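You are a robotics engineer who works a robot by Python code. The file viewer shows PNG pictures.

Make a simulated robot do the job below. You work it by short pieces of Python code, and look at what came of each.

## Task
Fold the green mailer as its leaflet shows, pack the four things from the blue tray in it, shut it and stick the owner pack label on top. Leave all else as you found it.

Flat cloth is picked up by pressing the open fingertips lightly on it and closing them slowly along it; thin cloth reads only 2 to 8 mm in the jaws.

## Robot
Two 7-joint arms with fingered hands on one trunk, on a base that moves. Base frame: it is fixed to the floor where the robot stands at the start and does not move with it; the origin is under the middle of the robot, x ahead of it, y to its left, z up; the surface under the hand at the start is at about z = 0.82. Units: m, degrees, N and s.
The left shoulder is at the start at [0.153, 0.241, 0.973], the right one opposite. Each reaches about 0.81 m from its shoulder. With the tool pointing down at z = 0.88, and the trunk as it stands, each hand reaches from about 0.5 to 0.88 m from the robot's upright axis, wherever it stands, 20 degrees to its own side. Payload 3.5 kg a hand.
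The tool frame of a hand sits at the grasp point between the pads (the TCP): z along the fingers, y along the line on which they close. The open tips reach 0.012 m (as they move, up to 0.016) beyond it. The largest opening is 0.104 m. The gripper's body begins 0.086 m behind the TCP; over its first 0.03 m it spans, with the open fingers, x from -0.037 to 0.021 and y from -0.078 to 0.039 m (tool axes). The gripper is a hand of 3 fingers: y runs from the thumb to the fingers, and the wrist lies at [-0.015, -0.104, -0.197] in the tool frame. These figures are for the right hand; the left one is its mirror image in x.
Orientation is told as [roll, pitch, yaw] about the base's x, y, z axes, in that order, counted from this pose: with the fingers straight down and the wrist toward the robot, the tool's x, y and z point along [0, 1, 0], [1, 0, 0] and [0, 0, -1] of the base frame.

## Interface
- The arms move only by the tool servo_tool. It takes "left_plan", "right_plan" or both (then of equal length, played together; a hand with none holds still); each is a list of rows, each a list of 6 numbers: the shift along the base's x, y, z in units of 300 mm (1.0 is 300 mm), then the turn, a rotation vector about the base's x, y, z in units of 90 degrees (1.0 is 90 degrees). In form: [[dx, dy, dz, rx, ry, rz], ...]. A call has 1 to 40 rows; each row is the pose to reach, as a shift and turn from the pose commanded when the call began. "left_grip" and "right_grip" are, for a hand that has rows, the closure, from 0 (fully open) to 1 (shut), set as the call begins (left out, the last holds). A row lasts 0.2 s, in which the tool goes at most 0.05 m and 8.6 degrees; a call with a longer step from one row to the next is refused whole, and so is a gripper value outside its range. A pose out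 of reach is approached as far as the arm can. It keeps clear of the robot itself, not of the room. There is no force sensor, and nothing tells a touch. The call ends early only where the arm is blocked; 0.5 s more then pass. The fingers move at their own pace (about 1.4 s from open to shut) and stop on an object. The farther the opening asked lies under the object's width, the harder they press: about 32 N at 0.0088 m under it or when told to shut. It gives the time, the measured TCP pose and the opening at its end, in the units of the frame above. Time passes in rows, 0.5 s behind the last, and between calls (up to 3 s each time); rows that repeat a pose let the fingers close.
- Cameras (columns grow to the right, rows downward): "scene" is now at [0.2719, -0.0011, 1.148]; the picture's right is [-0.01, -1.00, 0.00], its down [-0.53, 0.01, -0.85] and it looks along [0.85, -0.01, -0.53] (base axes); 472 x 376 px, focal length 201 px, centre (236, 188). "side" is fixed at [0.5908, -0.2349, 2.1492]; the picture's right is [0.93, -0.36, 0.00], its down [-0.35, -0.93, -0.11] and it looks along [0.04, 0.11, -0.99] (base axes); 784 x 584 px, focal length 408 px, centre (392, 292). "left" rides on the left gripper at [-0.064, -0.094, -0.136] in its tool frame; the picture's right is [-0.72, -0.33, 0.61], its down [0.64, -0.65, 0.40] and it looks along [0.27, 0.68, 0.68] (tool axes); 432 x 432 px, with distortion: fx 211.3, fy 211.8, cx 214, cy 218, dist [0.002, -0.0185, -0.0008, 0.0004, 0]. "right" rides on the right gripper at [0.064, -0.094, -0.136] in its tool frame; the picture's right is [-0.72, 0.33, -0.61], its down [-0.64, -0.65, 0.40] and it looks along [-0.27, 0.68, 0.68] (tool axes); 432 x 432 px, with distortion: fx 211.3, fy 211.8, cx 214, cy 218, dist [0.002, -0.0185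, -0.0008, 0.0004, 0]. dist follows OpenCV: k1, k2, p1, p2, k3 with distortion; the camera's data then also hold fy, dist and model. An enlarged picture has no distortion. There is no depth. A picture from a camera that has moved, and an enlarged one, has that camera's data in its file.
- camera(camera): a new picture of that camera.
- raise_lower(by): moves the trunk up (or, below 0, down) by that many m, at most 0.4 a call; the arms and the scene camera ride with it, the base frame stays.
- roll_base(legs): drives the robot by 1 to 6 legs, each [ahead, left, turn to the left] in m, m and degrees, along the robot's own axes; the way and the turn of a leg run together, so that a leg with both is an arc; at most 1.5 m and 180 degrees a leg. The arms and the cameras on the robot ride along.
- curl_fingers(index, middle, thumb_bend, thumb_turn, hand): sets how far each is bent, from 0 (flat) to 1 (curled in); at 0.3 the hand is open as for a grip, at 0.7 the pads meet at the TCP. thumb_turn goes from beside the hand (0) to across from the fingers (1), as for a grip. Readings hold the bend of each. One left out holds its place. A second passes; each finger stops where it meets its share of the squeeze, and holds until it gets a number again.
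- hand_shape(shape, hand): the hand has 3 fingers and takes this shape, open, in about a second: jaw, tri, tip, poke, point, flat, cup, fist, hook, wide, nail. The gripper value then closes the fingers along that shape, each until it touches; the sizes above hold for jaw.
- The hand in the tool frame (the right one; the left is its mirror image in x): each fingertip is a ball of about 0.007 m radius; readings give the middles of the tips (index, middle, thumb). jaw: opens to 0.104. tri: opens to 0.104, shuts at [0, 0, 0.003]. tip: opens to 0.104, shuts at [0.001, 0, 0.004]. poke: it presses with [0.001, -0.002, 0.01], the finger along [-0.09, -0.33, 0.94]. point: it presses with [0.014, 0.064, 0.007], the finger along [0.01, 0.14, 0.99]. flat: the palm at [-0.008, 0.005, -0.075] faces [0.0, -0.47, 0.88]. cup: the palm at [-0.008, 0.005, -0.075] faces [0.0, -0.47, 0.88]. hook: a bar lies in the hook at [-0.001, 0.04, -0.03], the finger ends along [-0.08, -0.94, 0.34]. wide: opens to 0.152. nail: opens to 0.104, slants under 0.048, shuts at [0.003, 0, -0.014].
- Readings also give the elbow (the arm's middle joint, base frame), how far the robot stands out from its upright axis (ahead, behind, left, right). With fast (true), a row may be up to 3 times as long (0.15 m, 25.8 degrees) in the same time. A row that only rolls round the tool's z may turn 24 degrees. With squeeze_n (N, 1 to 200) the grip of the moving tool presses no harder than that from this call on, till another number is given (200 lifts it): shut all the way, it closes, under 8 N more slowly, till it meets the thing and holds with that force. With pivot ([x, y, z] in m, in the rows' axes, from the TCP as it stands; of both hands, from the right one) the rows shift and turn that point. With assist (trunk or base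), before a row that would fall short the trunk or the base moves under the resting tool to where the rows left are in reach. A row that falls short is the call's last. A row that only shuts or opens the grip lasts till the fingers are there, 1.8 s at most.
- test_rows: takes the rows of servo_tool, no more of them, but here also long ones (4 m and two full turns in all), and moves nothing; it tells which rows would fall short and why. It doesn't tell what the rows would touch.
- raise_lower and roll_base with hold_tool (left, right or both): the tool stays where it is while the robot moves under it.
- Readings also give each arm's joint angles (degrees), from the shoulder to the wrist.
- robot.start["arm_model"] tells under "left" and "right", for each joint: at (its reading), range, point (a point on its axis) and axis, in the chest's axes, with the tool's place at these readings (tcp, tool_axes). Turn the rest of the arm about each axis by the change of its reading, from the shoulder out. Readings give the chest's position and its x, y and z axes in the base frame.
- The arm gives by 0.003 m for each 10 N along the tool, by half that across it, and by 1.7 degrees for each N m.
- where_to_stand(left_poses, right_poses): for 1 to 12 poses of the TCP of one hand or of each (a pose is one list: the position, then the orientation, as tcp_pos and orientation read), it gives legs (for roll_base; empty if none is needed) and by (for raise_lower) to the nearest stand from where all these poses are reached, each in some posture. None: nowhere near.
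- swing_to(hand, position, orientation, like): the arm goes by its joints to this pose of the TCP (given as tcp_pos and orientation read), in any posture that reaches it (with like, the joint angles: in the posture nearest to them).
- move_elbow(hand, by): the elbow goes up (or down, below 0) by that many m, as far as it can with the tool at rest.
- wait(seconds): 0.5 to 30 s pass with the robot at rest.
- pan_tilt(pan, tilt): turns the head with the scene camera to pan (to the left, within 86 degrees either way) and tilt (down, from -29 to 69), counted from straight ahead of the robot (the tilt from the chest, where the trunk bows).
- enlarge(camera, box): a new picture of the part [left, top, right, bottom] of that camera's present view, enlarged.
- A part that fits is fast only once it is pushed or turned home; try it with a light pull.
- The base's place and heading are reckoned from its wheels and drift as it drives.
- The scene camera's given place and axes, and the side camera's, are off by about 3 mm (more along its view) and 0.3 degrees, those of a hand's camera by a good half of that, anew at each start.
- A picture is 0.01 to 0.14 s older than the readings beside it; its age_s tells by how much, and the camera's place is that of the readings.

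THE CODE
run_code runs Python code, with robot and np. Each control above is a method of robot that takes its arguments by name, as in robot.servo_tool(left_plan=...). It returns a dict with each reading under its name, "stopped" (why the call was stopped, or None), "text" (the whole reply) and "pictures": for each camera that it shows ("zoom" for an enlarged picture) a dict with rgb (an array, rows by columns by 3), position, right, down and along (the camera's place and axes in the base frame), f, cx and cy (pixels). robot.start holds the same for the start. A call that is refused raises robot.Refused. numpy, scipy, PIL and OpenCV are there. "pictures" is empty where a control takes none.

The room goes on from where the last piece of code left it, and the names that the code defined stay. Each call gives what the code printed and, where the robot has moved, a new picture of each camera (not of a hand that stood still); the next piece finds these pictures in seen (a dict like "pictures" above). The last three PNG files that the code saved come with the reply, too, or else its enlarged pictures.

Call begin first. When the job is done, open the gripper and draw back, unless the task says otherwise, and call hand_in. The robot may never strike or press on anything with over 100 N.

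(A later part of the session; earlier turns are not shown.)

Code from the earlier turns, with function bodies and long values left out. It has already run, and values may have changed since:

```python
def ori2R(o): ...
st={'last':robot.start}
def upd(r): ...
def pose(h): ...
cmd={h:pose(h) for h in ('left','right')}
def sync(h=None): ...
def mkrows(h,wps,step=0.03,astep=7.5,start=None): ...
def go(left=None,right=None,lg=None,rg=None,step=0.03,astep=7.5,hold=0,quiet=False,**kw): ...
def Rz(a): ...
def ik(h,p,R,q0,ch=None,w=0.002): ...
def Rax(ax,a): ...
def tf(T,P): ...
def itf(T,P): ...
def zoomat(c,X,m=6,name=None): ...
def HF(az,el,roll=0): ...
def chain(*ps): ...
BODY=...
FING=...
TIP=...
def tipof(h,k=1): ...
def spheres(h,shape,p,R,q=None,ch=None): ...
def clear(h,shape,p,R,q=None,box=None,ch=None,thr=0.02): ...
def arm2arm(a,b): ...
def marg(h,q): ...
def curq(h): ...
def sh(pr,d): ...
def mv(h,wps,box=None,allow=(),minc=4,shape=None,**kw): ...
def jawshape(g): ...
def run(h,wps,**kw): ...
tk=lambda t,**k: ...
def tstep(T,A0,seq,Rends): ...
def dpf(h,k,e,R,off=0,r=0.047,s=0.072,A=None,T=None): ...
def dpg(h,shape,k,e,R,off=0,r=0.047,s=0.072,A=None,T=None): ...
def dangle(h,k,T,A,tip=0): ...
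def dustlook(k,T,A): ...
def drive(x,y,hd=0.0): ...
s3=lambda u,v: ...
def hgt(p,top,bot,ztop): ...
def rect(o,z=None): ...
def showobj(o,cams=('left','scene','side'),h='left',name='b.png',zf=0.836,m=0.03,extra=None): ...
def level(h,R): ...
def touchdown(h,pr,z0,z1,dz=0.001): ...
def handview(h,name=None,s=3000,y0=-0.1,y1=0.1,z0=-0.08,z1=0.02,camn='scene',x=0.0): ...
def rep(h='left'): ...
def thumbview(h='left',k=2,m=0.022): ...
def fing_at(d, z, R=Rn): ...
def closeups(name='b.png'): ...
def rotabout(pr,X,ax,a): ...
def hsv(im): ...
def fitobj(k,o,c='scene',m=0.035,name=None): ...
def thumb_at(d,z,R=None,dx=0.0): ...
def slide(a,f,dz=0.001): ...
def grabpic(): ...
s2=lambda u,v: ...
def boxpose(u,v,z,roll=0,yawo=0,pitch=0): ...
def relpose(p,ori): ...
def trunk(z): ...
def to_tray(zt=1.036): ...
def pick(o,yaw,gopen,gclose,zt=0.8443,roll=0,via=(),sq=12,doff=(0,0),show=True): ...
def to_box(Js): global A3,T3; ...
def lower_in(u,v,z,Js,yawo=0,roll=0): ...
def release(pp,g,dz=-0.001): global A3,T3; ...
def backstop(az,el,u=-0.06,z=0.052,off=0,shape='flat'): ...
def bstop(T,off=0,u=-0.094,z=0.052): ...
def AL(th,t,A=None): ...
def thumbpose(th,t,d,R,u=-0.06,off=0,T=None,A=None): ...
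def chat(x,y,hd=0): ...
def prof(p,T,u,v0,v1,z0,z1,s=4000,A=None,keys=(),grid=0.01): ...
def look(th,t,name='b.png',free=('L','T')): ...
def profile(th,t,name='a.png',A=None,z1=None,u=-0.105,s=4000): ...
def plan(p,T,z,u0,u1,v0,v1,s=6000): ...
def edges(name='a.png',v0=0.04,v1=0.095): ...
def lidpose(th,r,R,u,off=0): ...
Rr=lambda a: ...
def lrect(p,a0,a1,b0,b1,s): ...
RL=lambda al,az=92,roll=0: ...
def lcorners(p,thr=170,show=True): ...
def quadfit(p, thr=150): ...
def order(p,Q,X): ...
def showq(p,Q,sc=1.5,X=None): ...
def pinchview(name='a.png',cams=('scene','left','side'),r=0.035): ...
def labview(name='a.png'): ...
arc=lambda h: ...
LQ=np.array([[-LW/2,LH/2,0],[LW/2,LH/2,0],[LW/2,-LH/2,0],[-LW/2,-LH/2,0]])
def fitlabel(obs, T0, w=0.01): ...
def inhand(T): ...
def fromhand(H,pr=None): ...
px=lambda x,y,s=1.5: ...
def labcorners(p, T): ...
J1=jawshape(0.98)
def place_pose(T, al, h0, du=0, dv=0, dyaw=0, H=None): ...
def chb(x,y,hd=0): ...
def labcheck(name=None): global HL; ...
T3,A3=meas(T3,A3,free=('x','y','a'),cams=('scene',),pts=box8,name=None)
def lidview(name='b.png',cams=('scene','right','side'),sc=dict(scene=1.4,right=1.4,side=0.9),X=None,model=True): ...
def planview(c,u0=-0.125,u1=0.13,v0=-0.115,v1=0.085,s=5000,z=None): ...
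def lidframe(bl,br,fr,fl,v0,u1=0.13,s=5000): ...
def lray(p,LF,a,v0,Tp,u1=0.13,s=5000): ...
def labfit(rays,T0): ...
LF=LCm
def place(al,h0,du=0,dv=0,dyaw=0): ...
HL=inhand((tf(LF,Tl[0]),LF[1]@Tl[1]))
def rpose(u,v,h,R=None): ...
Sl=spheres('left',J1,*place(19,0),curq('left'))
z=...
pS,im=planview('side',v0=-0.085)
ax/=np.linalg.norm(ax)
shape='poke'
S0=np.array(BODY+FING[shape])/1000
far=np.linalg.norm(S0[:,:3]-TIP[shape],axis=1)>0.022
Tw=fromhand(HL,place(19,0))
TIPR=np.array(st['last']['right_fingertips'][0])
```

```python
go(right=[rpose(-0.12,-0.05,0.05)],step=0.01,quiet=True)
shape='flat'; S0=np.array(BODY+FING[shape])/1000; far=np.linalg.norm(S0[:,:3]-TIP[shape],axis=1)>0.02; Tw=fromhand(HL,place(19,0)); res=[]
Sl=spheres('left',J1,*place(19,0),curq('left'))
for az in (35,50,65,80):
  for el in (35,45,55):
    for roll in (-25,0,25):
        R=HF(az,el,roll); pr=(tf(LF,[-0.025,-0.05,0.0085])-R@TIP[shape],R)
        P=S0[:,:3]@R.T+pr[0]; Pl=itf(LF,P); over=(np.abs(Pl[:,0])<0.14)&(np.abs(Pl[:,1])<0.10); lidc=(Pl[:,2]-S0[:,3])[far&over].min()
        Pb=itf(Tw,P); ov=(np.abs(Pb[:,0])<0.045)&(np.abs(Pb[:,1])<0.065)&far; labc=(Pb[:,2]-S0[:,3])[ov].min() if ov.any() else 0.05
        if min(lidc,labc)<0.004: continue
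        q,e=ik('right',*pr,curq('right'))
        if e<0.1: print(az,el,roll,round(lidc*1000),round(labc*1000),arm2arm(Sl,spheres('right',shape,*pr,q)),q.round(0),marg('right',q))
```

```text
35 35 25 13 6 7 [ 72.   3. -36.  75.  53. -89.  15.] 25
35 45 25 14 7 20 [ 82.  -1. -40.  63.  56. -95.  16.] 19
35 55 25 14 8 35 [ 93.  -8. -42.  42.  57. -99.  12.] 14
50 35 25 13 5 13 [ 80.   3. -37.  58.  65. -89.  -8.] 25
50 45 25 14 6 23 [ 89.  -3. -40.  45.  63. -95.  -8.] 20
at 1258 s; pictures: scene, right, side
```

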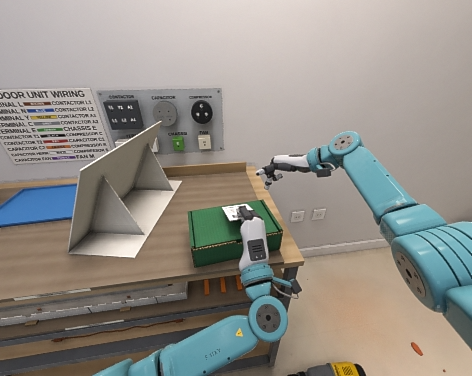

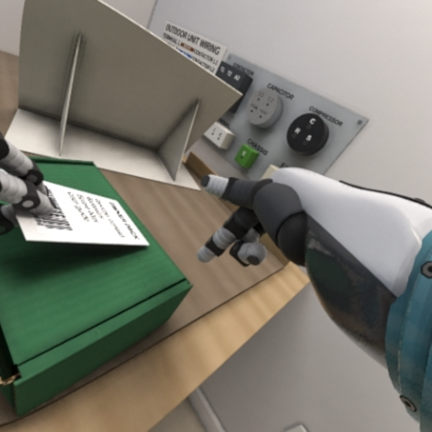

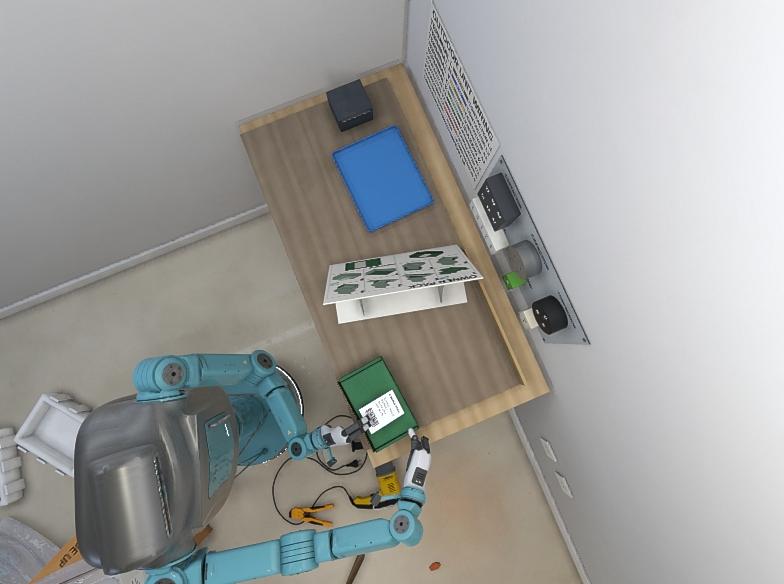

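```python
RPn=HF(42,48,28); TIPR=TIP['flat'].copy()
mv('right',[rpose(-0.10,-0.05,0.07)],shape='poke',box=(T3,A3),minc=25)
print(clear('right','jaw',*cmd['right'],box=(T3,A3),thr=0.05))
upd(robot.hand_shape(shape='flat',hand='right')); sync('right'); upd(robot.wait(seconds=0.7))
TIPR=np.array(st['last']['right_fingertips'][1]); print(st['last']['right_fingertips'])
mv('right',[rpose(-0.086,-0.05,0.02),rpose(-0.086,-0.05,0.006)],shape='flat',box=(T3,A3),minc=3,step=0.015,hold=2)
for hh in (0.003,0.001,0.0,-0.001,-0.002,-0.003):
    go(right=[rpose(-0.086,-0.05,hh)],hold=1,quiet=True); t=itf(LF,tipof('right',1)); print('h %.4f tip-0.007 %.4f err %.4f'%(hh,t[2]-0.007,t[2]-0.007-hh),t[:2],st['last']['right_bend'][1],(np.array(st['last']['right_fingertips'][1])*1000).round(1))
go(right=[rpose(-0.086,-0.05,0.018)],step=0.004,hold=1,quiet=True); print(st['last']['right_bend'],st['last']['right_fingertips']); rep()
pS,im=planview('side',v0=-0.085); im.save('a.png')
pC,im=planview('scene',v0=-0.105); im.save('b.png')
```

```text
right clear {} arms 42 reach True
{}
[[0.0127, 0.0959, -0.0253], [-0.0113, 0.1059, -0.0201], [0.0417, 0.0563, -0.0461]]
right clear {'B': 17, 'L': 6, 'Rm': 20, 'Im': 20, 'Dm': 16} arms 27 reach True
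h 0.0030 tip-0.007 0.0012 err -0.0018 [-0.0882 -0.0497] 0.0 [-11.3 105.9 -20.1]
h 0.0010 tip-0.007 0.0012 err 0.0002 [-0.0878 -0.049 ] 0.0 [-11.3 105.9 -20.1]
h 0.0000 tip-0.007 -0.0005 err -0.0005 [-0.0879 -0.0501] 0.0 [-11.7 105.9 -18.7]
right err [ 0.0025 -0.0004 -0.0001] 0.2
h -0.0010 tip-0.007 -0.0011 err -0.0001 [-0.0868 -0.0523] 0.0 [-11.5 105.8 -19.7]
right err [ 0.0024 -0.0004  0.0009] 0.1
h -0.0020 tip-0.007 -0.0013 err 0.0007 [-0.0868 -0.0522] 0.0 [-11.5 105.8 -19.7]
h -0.0030 tip-0.007 -0.0023 err 0.0007 [-0.0851 -0.0498] 0.0 [ -9.8 106.1 -19.5]
[0.0, 0.01, 0.32, 0.0] [[0.0127, 0.0959, -0.0253], [-0.0108, 0.1036, -0.0165], [0.0417, 0.0563, -0.0461]]
w 0.0000 err [ 0.0016  0.0006 -0.0025] tips [[0.4521, -0.4418, 0.9506], [0.45, -0.4255, 0.9515], [0.4469, -0.4357, 0.9397]] [0.71, 0.7, 0.7, 1.0]
at 1268 s; pictures: scene, right, side, a.png, b.png
```

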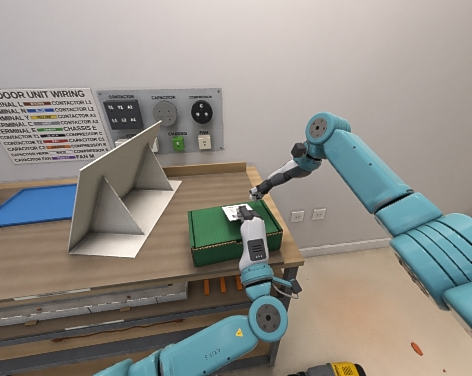

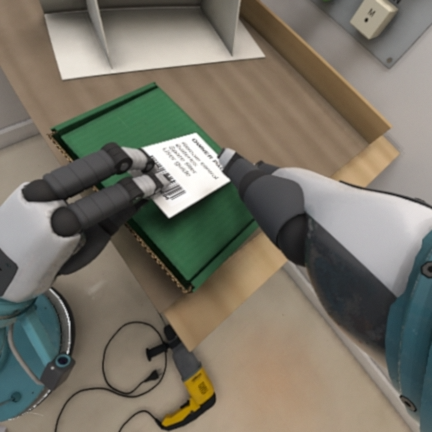

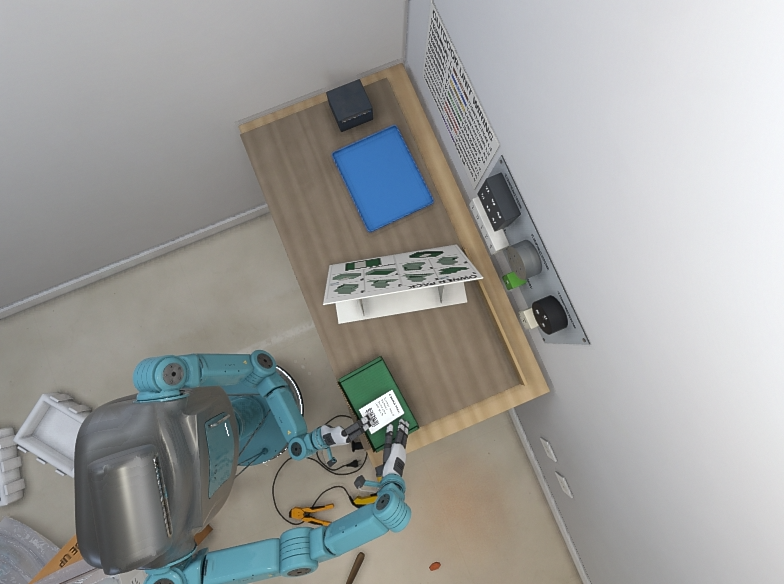

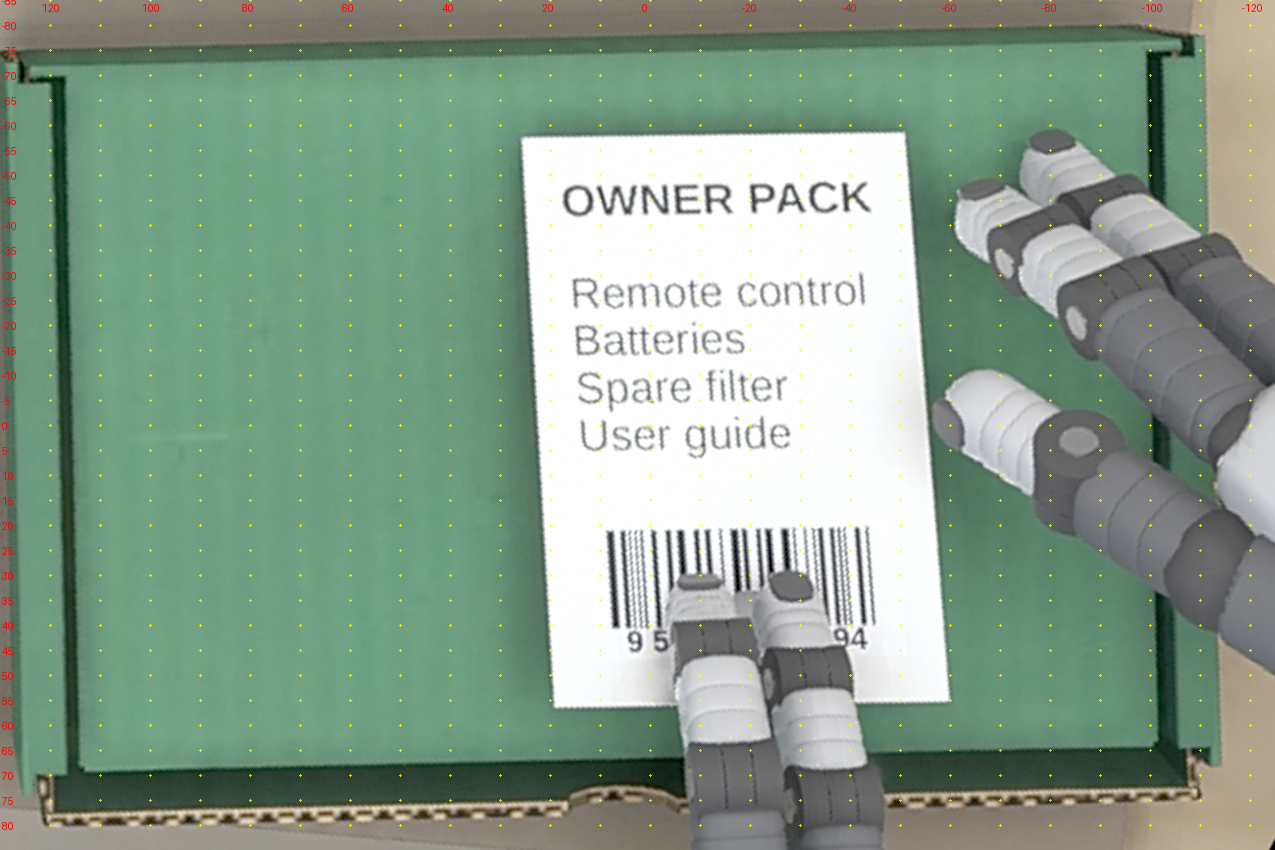

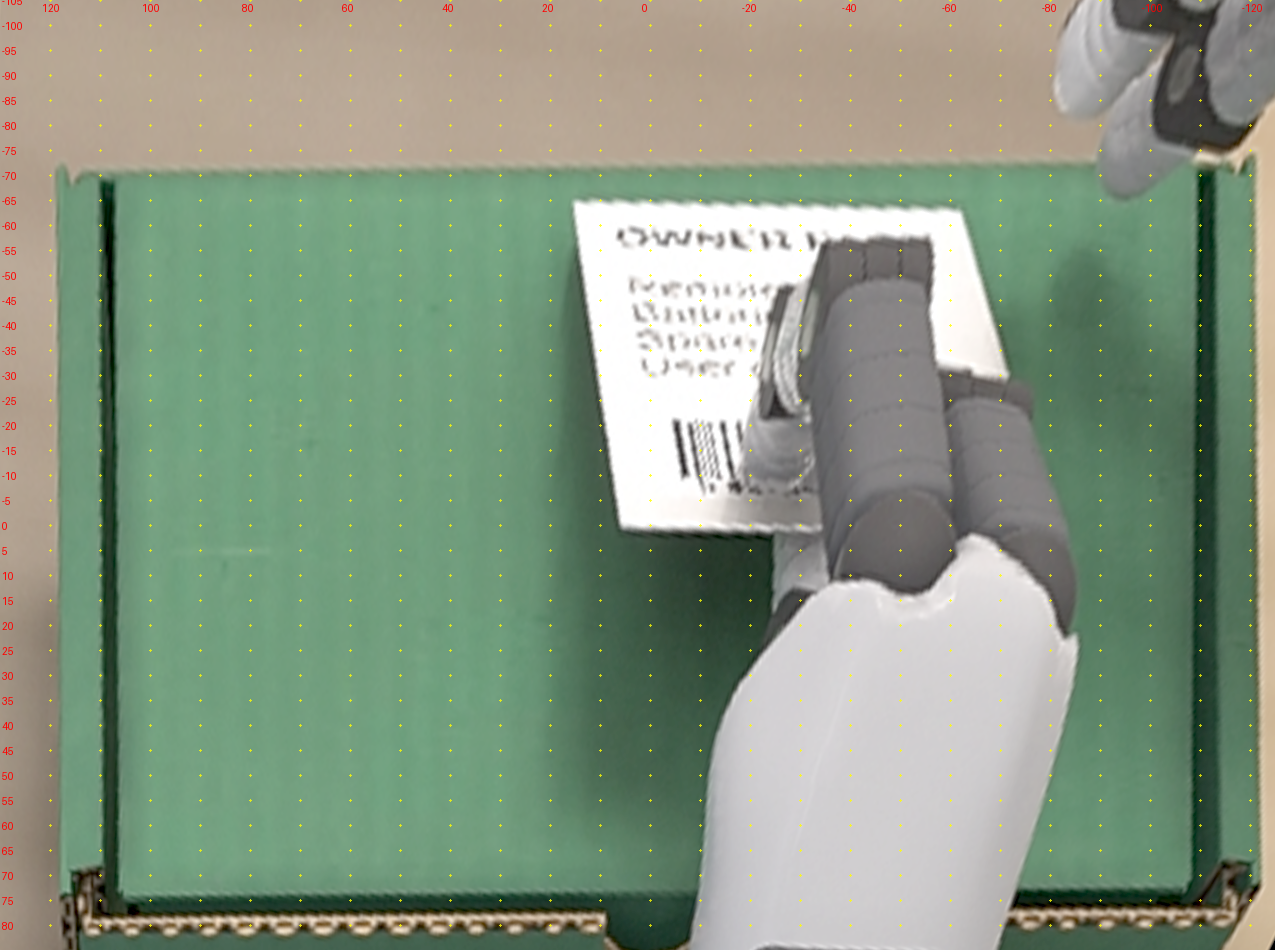

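```python
LS=lidframe((65,67),(1146,41),(1158,746),(79,771),-0.085); LF=lidframe((114,174),(1197,162),(1190,887),(118,895),-0.105)
def refit(S,C):
    global HL
    rays=[(k,lray(pS,LS,a,-0.085,T3)) for k,a in S.items()]+[(k,lray(pC,LF,a,-0.105,T3)) for k,a in C.items()]
    Tw=fromhand(HL); Tl=labfit(rays,(itf(LF,Tw[0]),LF[1].T@Tw[1])); HL=inhand((tf(LF,Tl[0]),LF[1]@Tl[1])); return Tl
refit({0:(522,138),1:(905,132),2:(950,701),3:(554,708)},{0:(574,201),1:(961,210),3:(620,529)})
e=pose('left')[0]-cmd['left'][0]; print(e)
go(left=[sh(place(19,0.004),-e)],step=0.002,astep=1,hold=2,quiet=True); rep()
print((itf(LF,tf(fromhand(HL),LQ))*1000).round(1).tolist())
pS,im=planview('side',v0=-0.085); im.save('a.png')
pC,im=planview('scene',v0=-0.105); im.save('b.png')
```

```text
res 0.59 corners in lid frame (mm) [[17.9, -54.7, 7.2], [-58.3, -53.8, 6.3], [-57.6, 53.7, 45.1], [18.6, 52.8, 46.0]]
[ 0.0016  0.0006 -0.0025]
w 0.0000 err [ 0.0007  0.0009 -0.0016] tips [[0.4524, -0.4414, 0.9475], [0.4501, -0.4251, 0.9483], [0.4473, -0.4354, 0.9365]] [0.71, 0.7, 0.7, 1.0]
[[18.9, -54.9, 4.7], [-57.3, -55.0, 4.7], [-57.4, 53.0, 42.1], [18.8, 53.1, 42.2]]
at 1269 s; pictures: scene, left, side, a.png, b.png
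```

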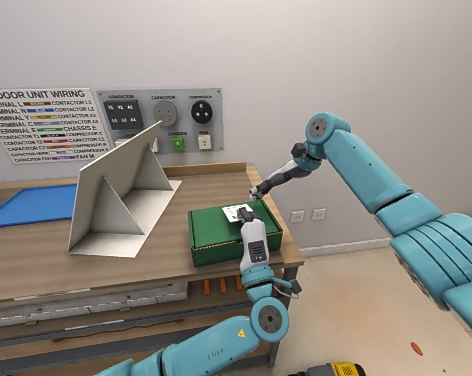

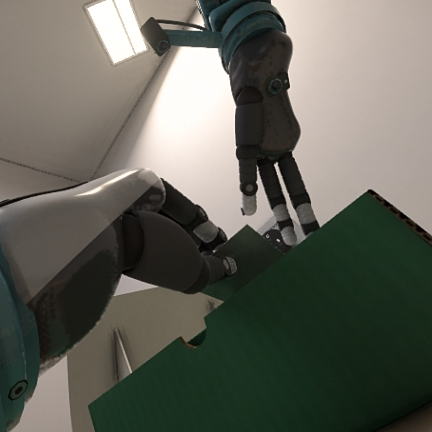

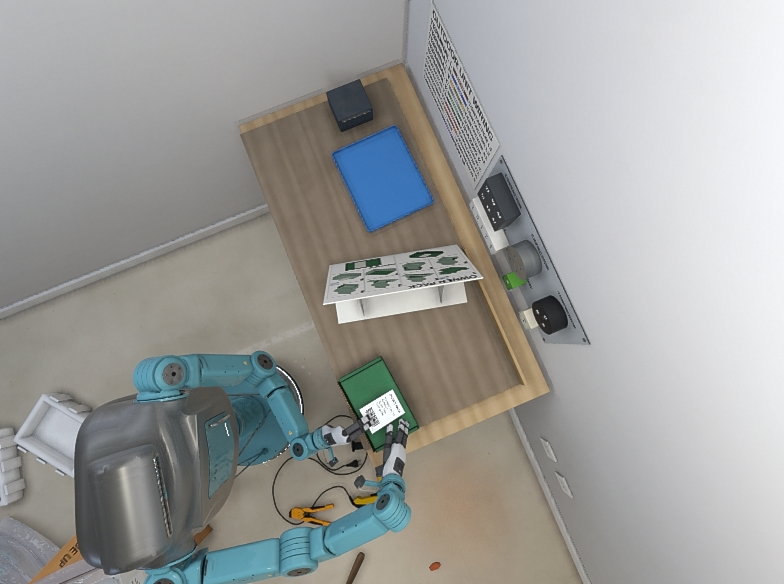

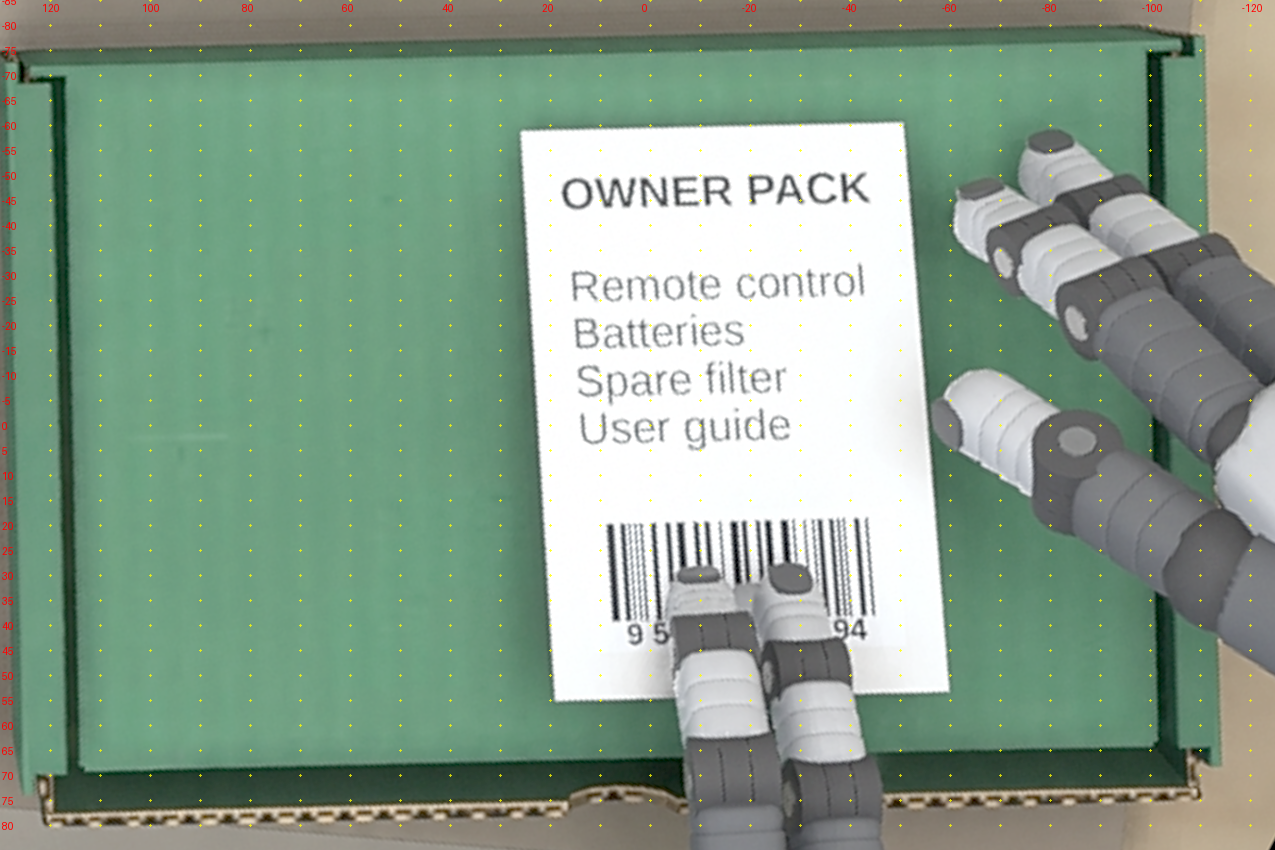

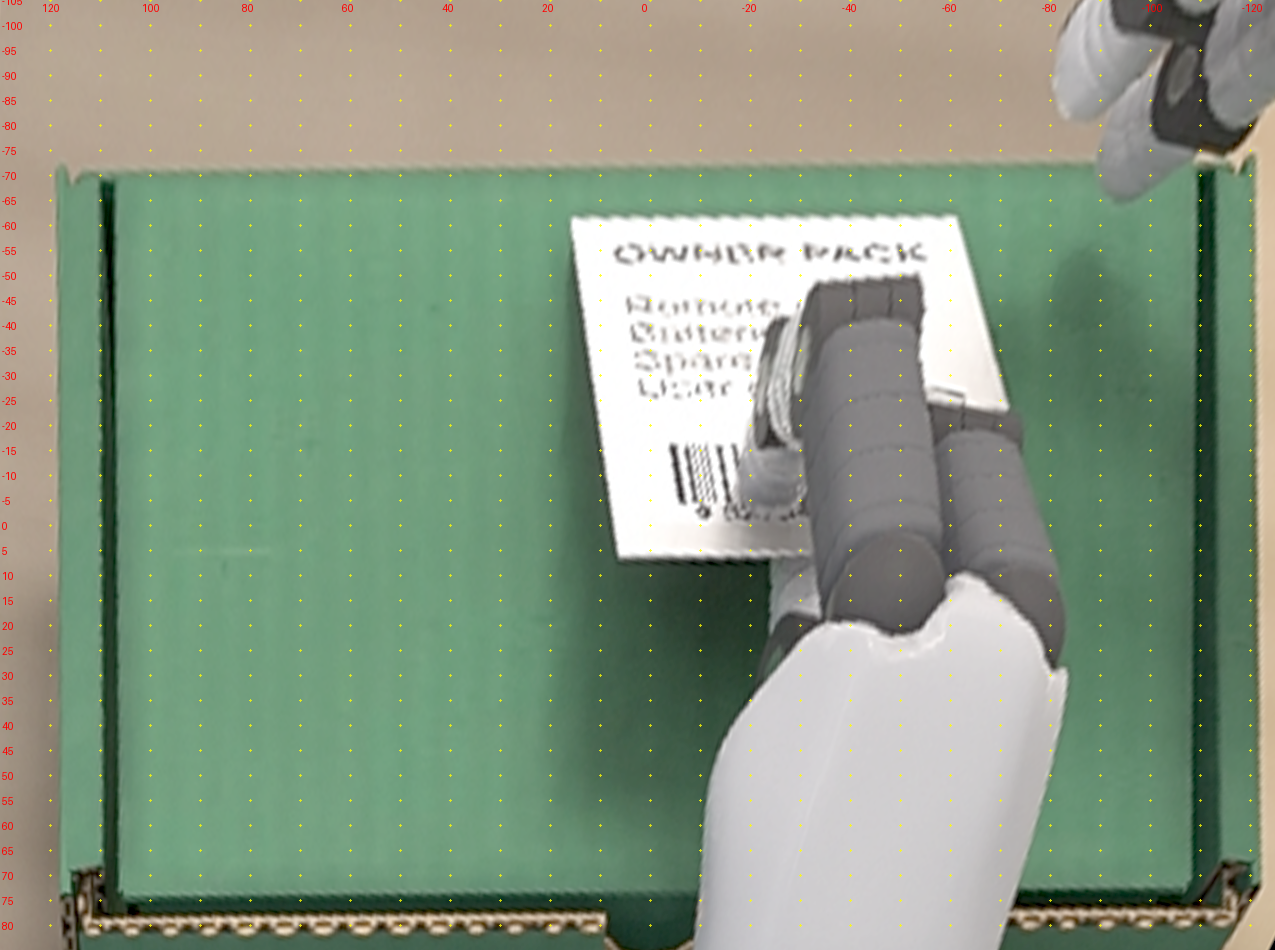

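```python
Tl=refit({0:(521,130),1:(903,122),2:(949,692),3:(555,701)},{0:(571,217),1:(957,215),3:(617,559)})
Q=tf(Tl,LQ); hfar=Q[:2,2].mean(); d=np.array([-0.0197-Q[:,0].mean(),-0.0558-Q[:2,1].mean(),-(hfar+0.0015)]); print(d)
p1=sh(cmd['left'],LF[1]@d); print(clear('left',jawshape(0.92),*sh(p1,pose('left')[0]-cmd['left'][0]),box=(T3,A3),thr=0.02))
go(left=[p1],step=0.0015,hold=2,quiet=True); rep()
print((itf(LF,tf(fromhand(HL),LQ))*1000).round(1).tolist())
pS,im=planview('side',v0=-0.085); im.save('a.png')
pC,im=planview('scene',v0=-0.105); im.save('b.png')
```

```text
res 0.54 corners in lid frame (mm) [[17.7, -55.9, 3.9], [-58.5, -55.8, 3.9], [-58.3, 52.5, 40.7], [17.9, 52.3, 40.7]]
[ 0.0006  0.     -0.0054]
{'F': 1, 'L': 3, 'T': 3}
left err [ 0.0021  0.0009 -0.0015] 0.1
w 0.0000 err [ 0.0021  0.0009 -0.0015] tips [[0.4537, -0.4408, 0.9422], [0.4514, -0.4245, 0.943], [0.4493, -0.4353, 0.9323]] [0.71, 0.7, 0.7, 1.0]
[[18.1, -57.3, -1.4], [-58.1, -57.1, -1.4], [-57.9, 51.1, 35.4], [18.3, 51.0, 35.4]]
at 1270 s; pictures: scene, left, side, a.png, b.png
```

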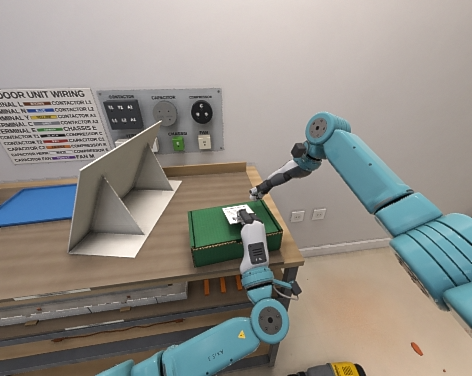

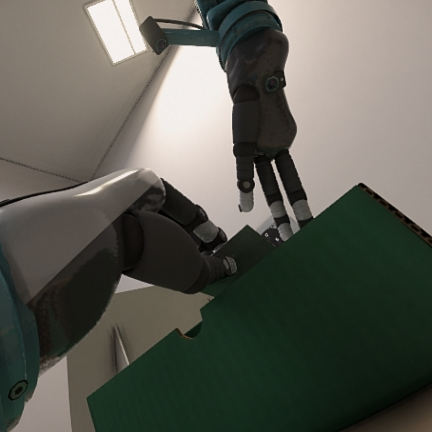

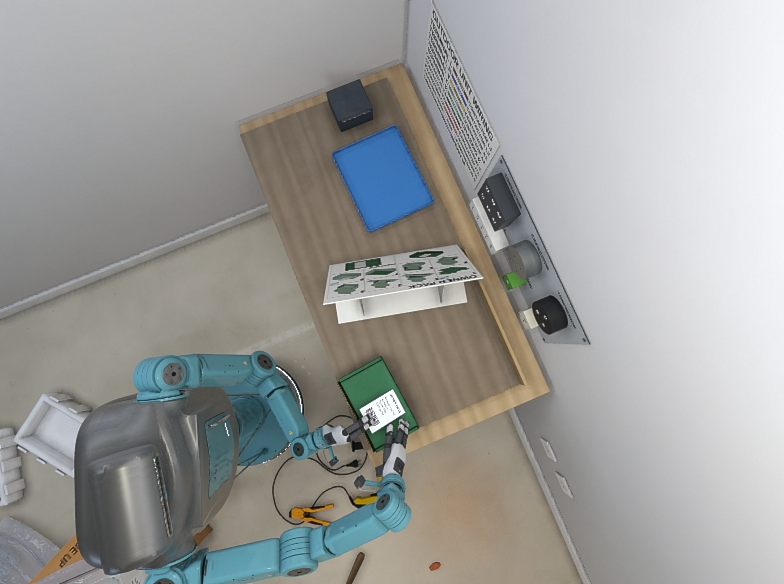

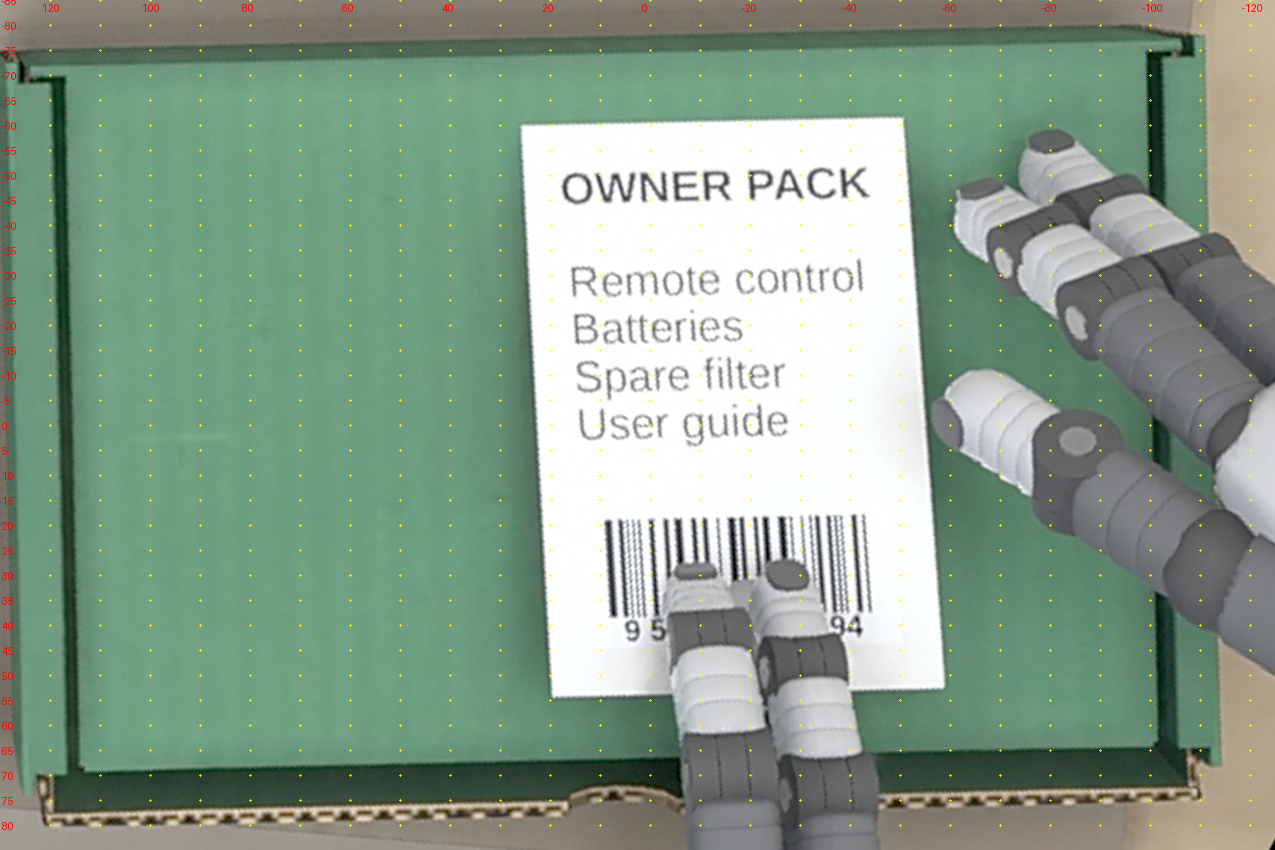

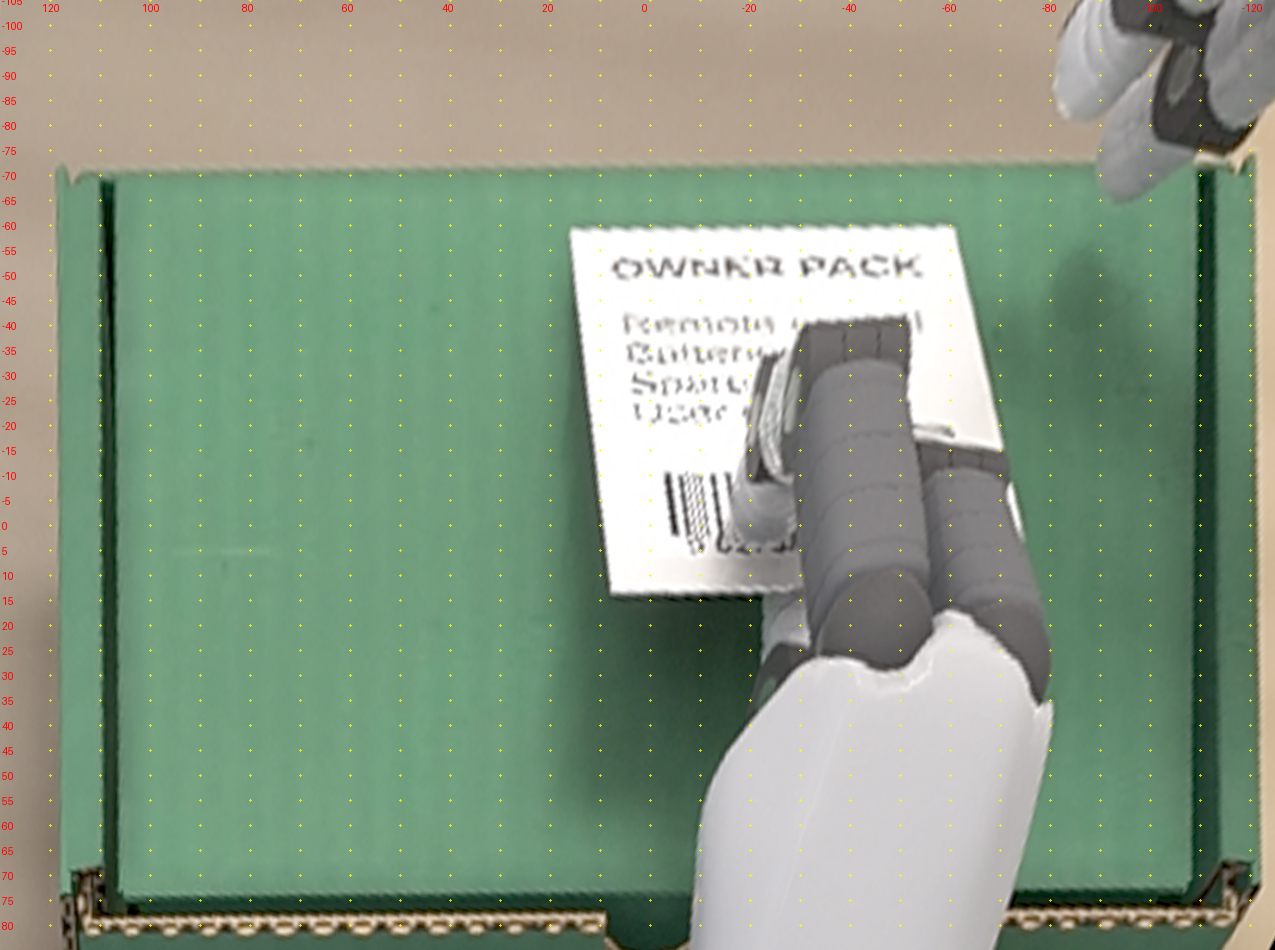

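```python
Tl=refit({0:(521,125),1:(903,117),2:(945,688),3:(552,697)},{0:(570,228),1:(955,226),3:(610,594)})
Tw=(tf(LF,Tl[0]),LF[1]@Tl[1]); print('slope',np.degrees(np.arcsin(-Tl[1][2,1])))
pin=lambda h:rpose(-0.026,-0.0515,h)
P,r=spheres('right','flat',*pin(-0.002)); Pb=itf(Tw,P); ov=(np.abs(Pb[:,0])<0.045)&(np.abs(Pb[:,1])<0.065); print(np.sort((Pb[:,2]-r)[ov])[:6])
mv('right',[pin(0.018),pin(0.009)],shape='flat',box=(T3,A3),minc=3,step=0.012,hold=2); print(itf(LF,tipof('right',1)))
pS,im=planview('side',v0=-0.085); im.save('a.png')
z=zoomat('scene',tf(LF,np.array([[u,v,h] for u in (-0.08,0.03) for v in (-0.07,0.0) for h in (0,0.04)])),m=0); showq(z,None,sc=1.6).save('b.png')
```

```text
res 0.59 corners in lid frame (mm) [[17.3, -56.9, 1.4], [-58.9, -56.6, 1.6], [-58.4, 52.6, 35.3], [17.8, 52.4, 35.0]]
slope 17.134295518566972
[-0.0056 -0.0007  0.0039  0.0042  0.0088  0.0092]
right clear {'L': 9, 'B': 17} arms -3 reach True
Traceback (most recent call last):
  File "code270", line 5, in <module>
    mv('right',[pin(0.018),pin(0.009)],shape='flat',box=(T3,A3),minc=3,step=0.012,hold=2); print(itf(LF,tipof('right',1)))
    ~~^^^^^^^^^^^^^^^^^^^^^^^^^^^^^^^^^^^^^^^^^^^^^^^^^^^^^^^^^^^^^^^^^^^^^^^^^^^^^^^^^^^
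  File "code52", line 19, in mv
    chk(h,wps,box,allow,minc,shape); kw.setdefault('quiet',True); return go(**{h:wps},**kw)
    ~~~^^^^^^^^^^^^^^^^^^^^^^^^^^^^
  File "code52", line 17, in chk
    if bad or not ok or aa<3: raise RuntimeError('check failed %s'%bad)
                              ^^^^^^^^^^^^^^^^^^^^^^^^^^^^^^^^^^^^^^^^^
RuntimeError: check failed {}
at 1270 s; pictures: scene, side
```

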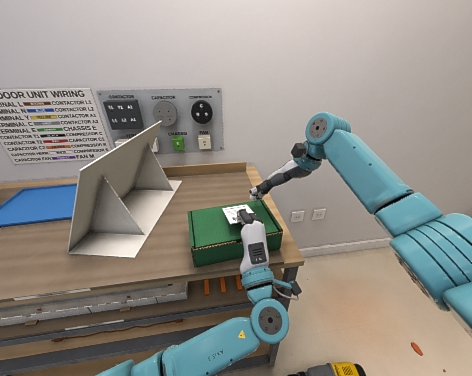

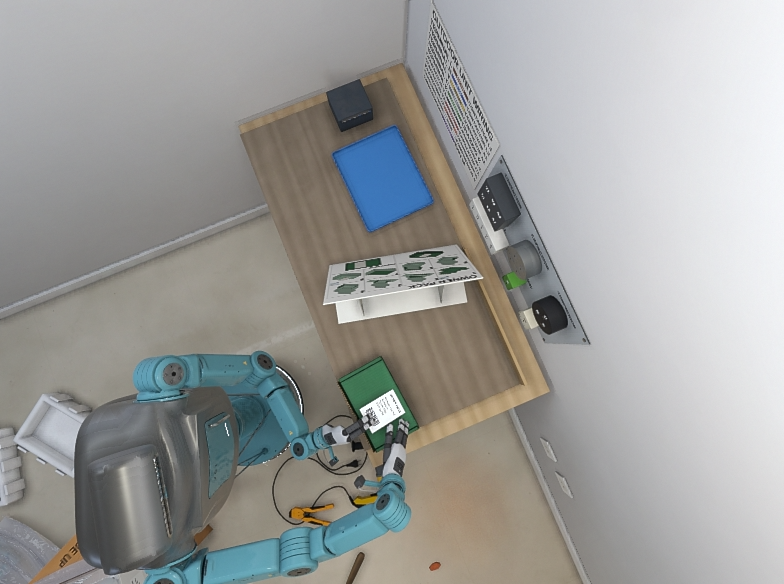

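```python
def gap2(wps,shapeL):
    Sl=spheres('left',shapeL,*pose('left'),curq('left')); q=curq('right'); m=999
    for p,R in mkrows('right',wps,0.01,5):
        q,e=ik('right',p,R,q); m=min(m,arm2arm(Sl,spheres('right','flat',p,R,q)))
    return m
a,b=gap2([pin(0.018),pin(0.0)],J1),gap2([pin(0.018),pin(0.0)],jawshape(0.85)); print(a,b)
assert a>12
run('right',[pin(0.018),pin(0.009)],step=0.012,hold=2); print(itf(LF,tipof('right',1)))
pS,im=planview('side',v0=-0.085); im.save('a.png')
z=zoomat('scene',tf(LF,np.array([[u,v,h] for u in (-0.08,0.03) for v in (-0.07,0.0) for h in (0,0.04)])),m=0); showq(z,None,sc=1.6).save('b.png')
```

```text
30 25
[-0.0268 -0.0477  0.0121]
at 1272 s; pictures: scene, right, side, a.png, b.png
```

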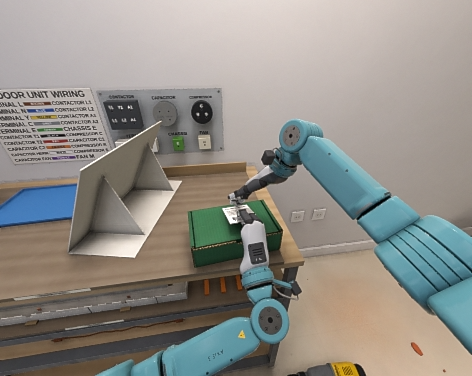

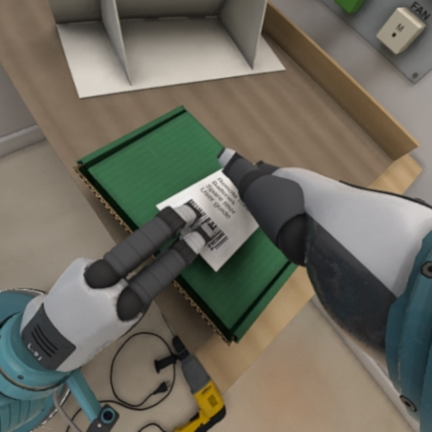

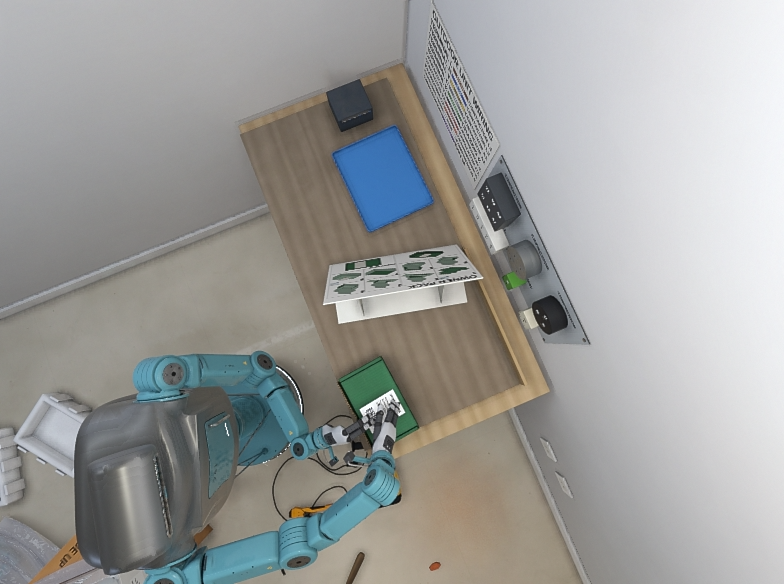

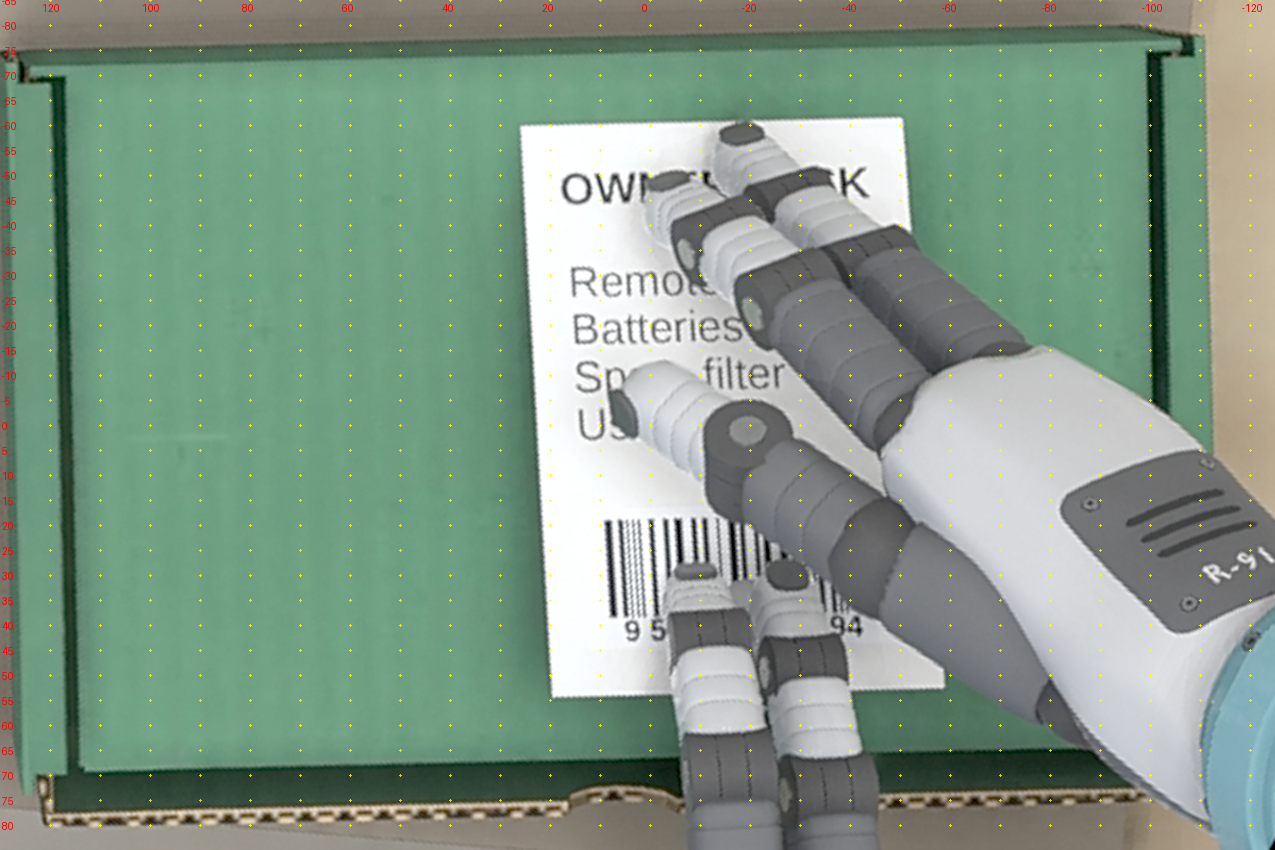

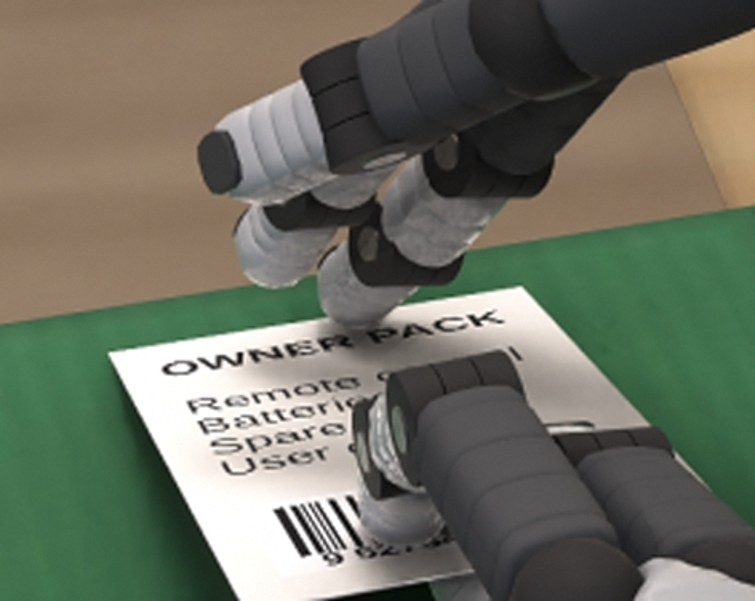

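```python
pin=lambda h:rpose(-0.026,-0.0505,h)
go(right=[pin(0.003),pin(-0.002)],step=0.002,hold=2,quiet=True); print(itf(LF,tipof('right',1)),st['last']['right_bend']); rep()
pS,im=planview('side',v0=-0.085); im.save('a.png')
z=zoomat('scene',tf(LF,np.array([[u,v,h] for u in (-0.08,0.03) for v in (-0.07,0.06) for h in (0,0.04)])),m=0); showq(z,None,sc=1.6).save('b.png')
```

```text
right err [ 0.0026 -0.001   0.0008] 0.1
[-0.0276 -0.0554  0.006 ] [0.0, 0.0, 0.32, 0.0]
w 0.0000 err [ 0.002   0.0008 -0.0012] tips [[0.4536, -0.4409, 0.9425], [0.4513, -0.4246, 0.9433], [0.4488, -0.4351, 0.9323]] [0.71, 0.7, 0.7, 1.0]
at 1275 s; pictures: scene, right, side, a.png, b.png
```

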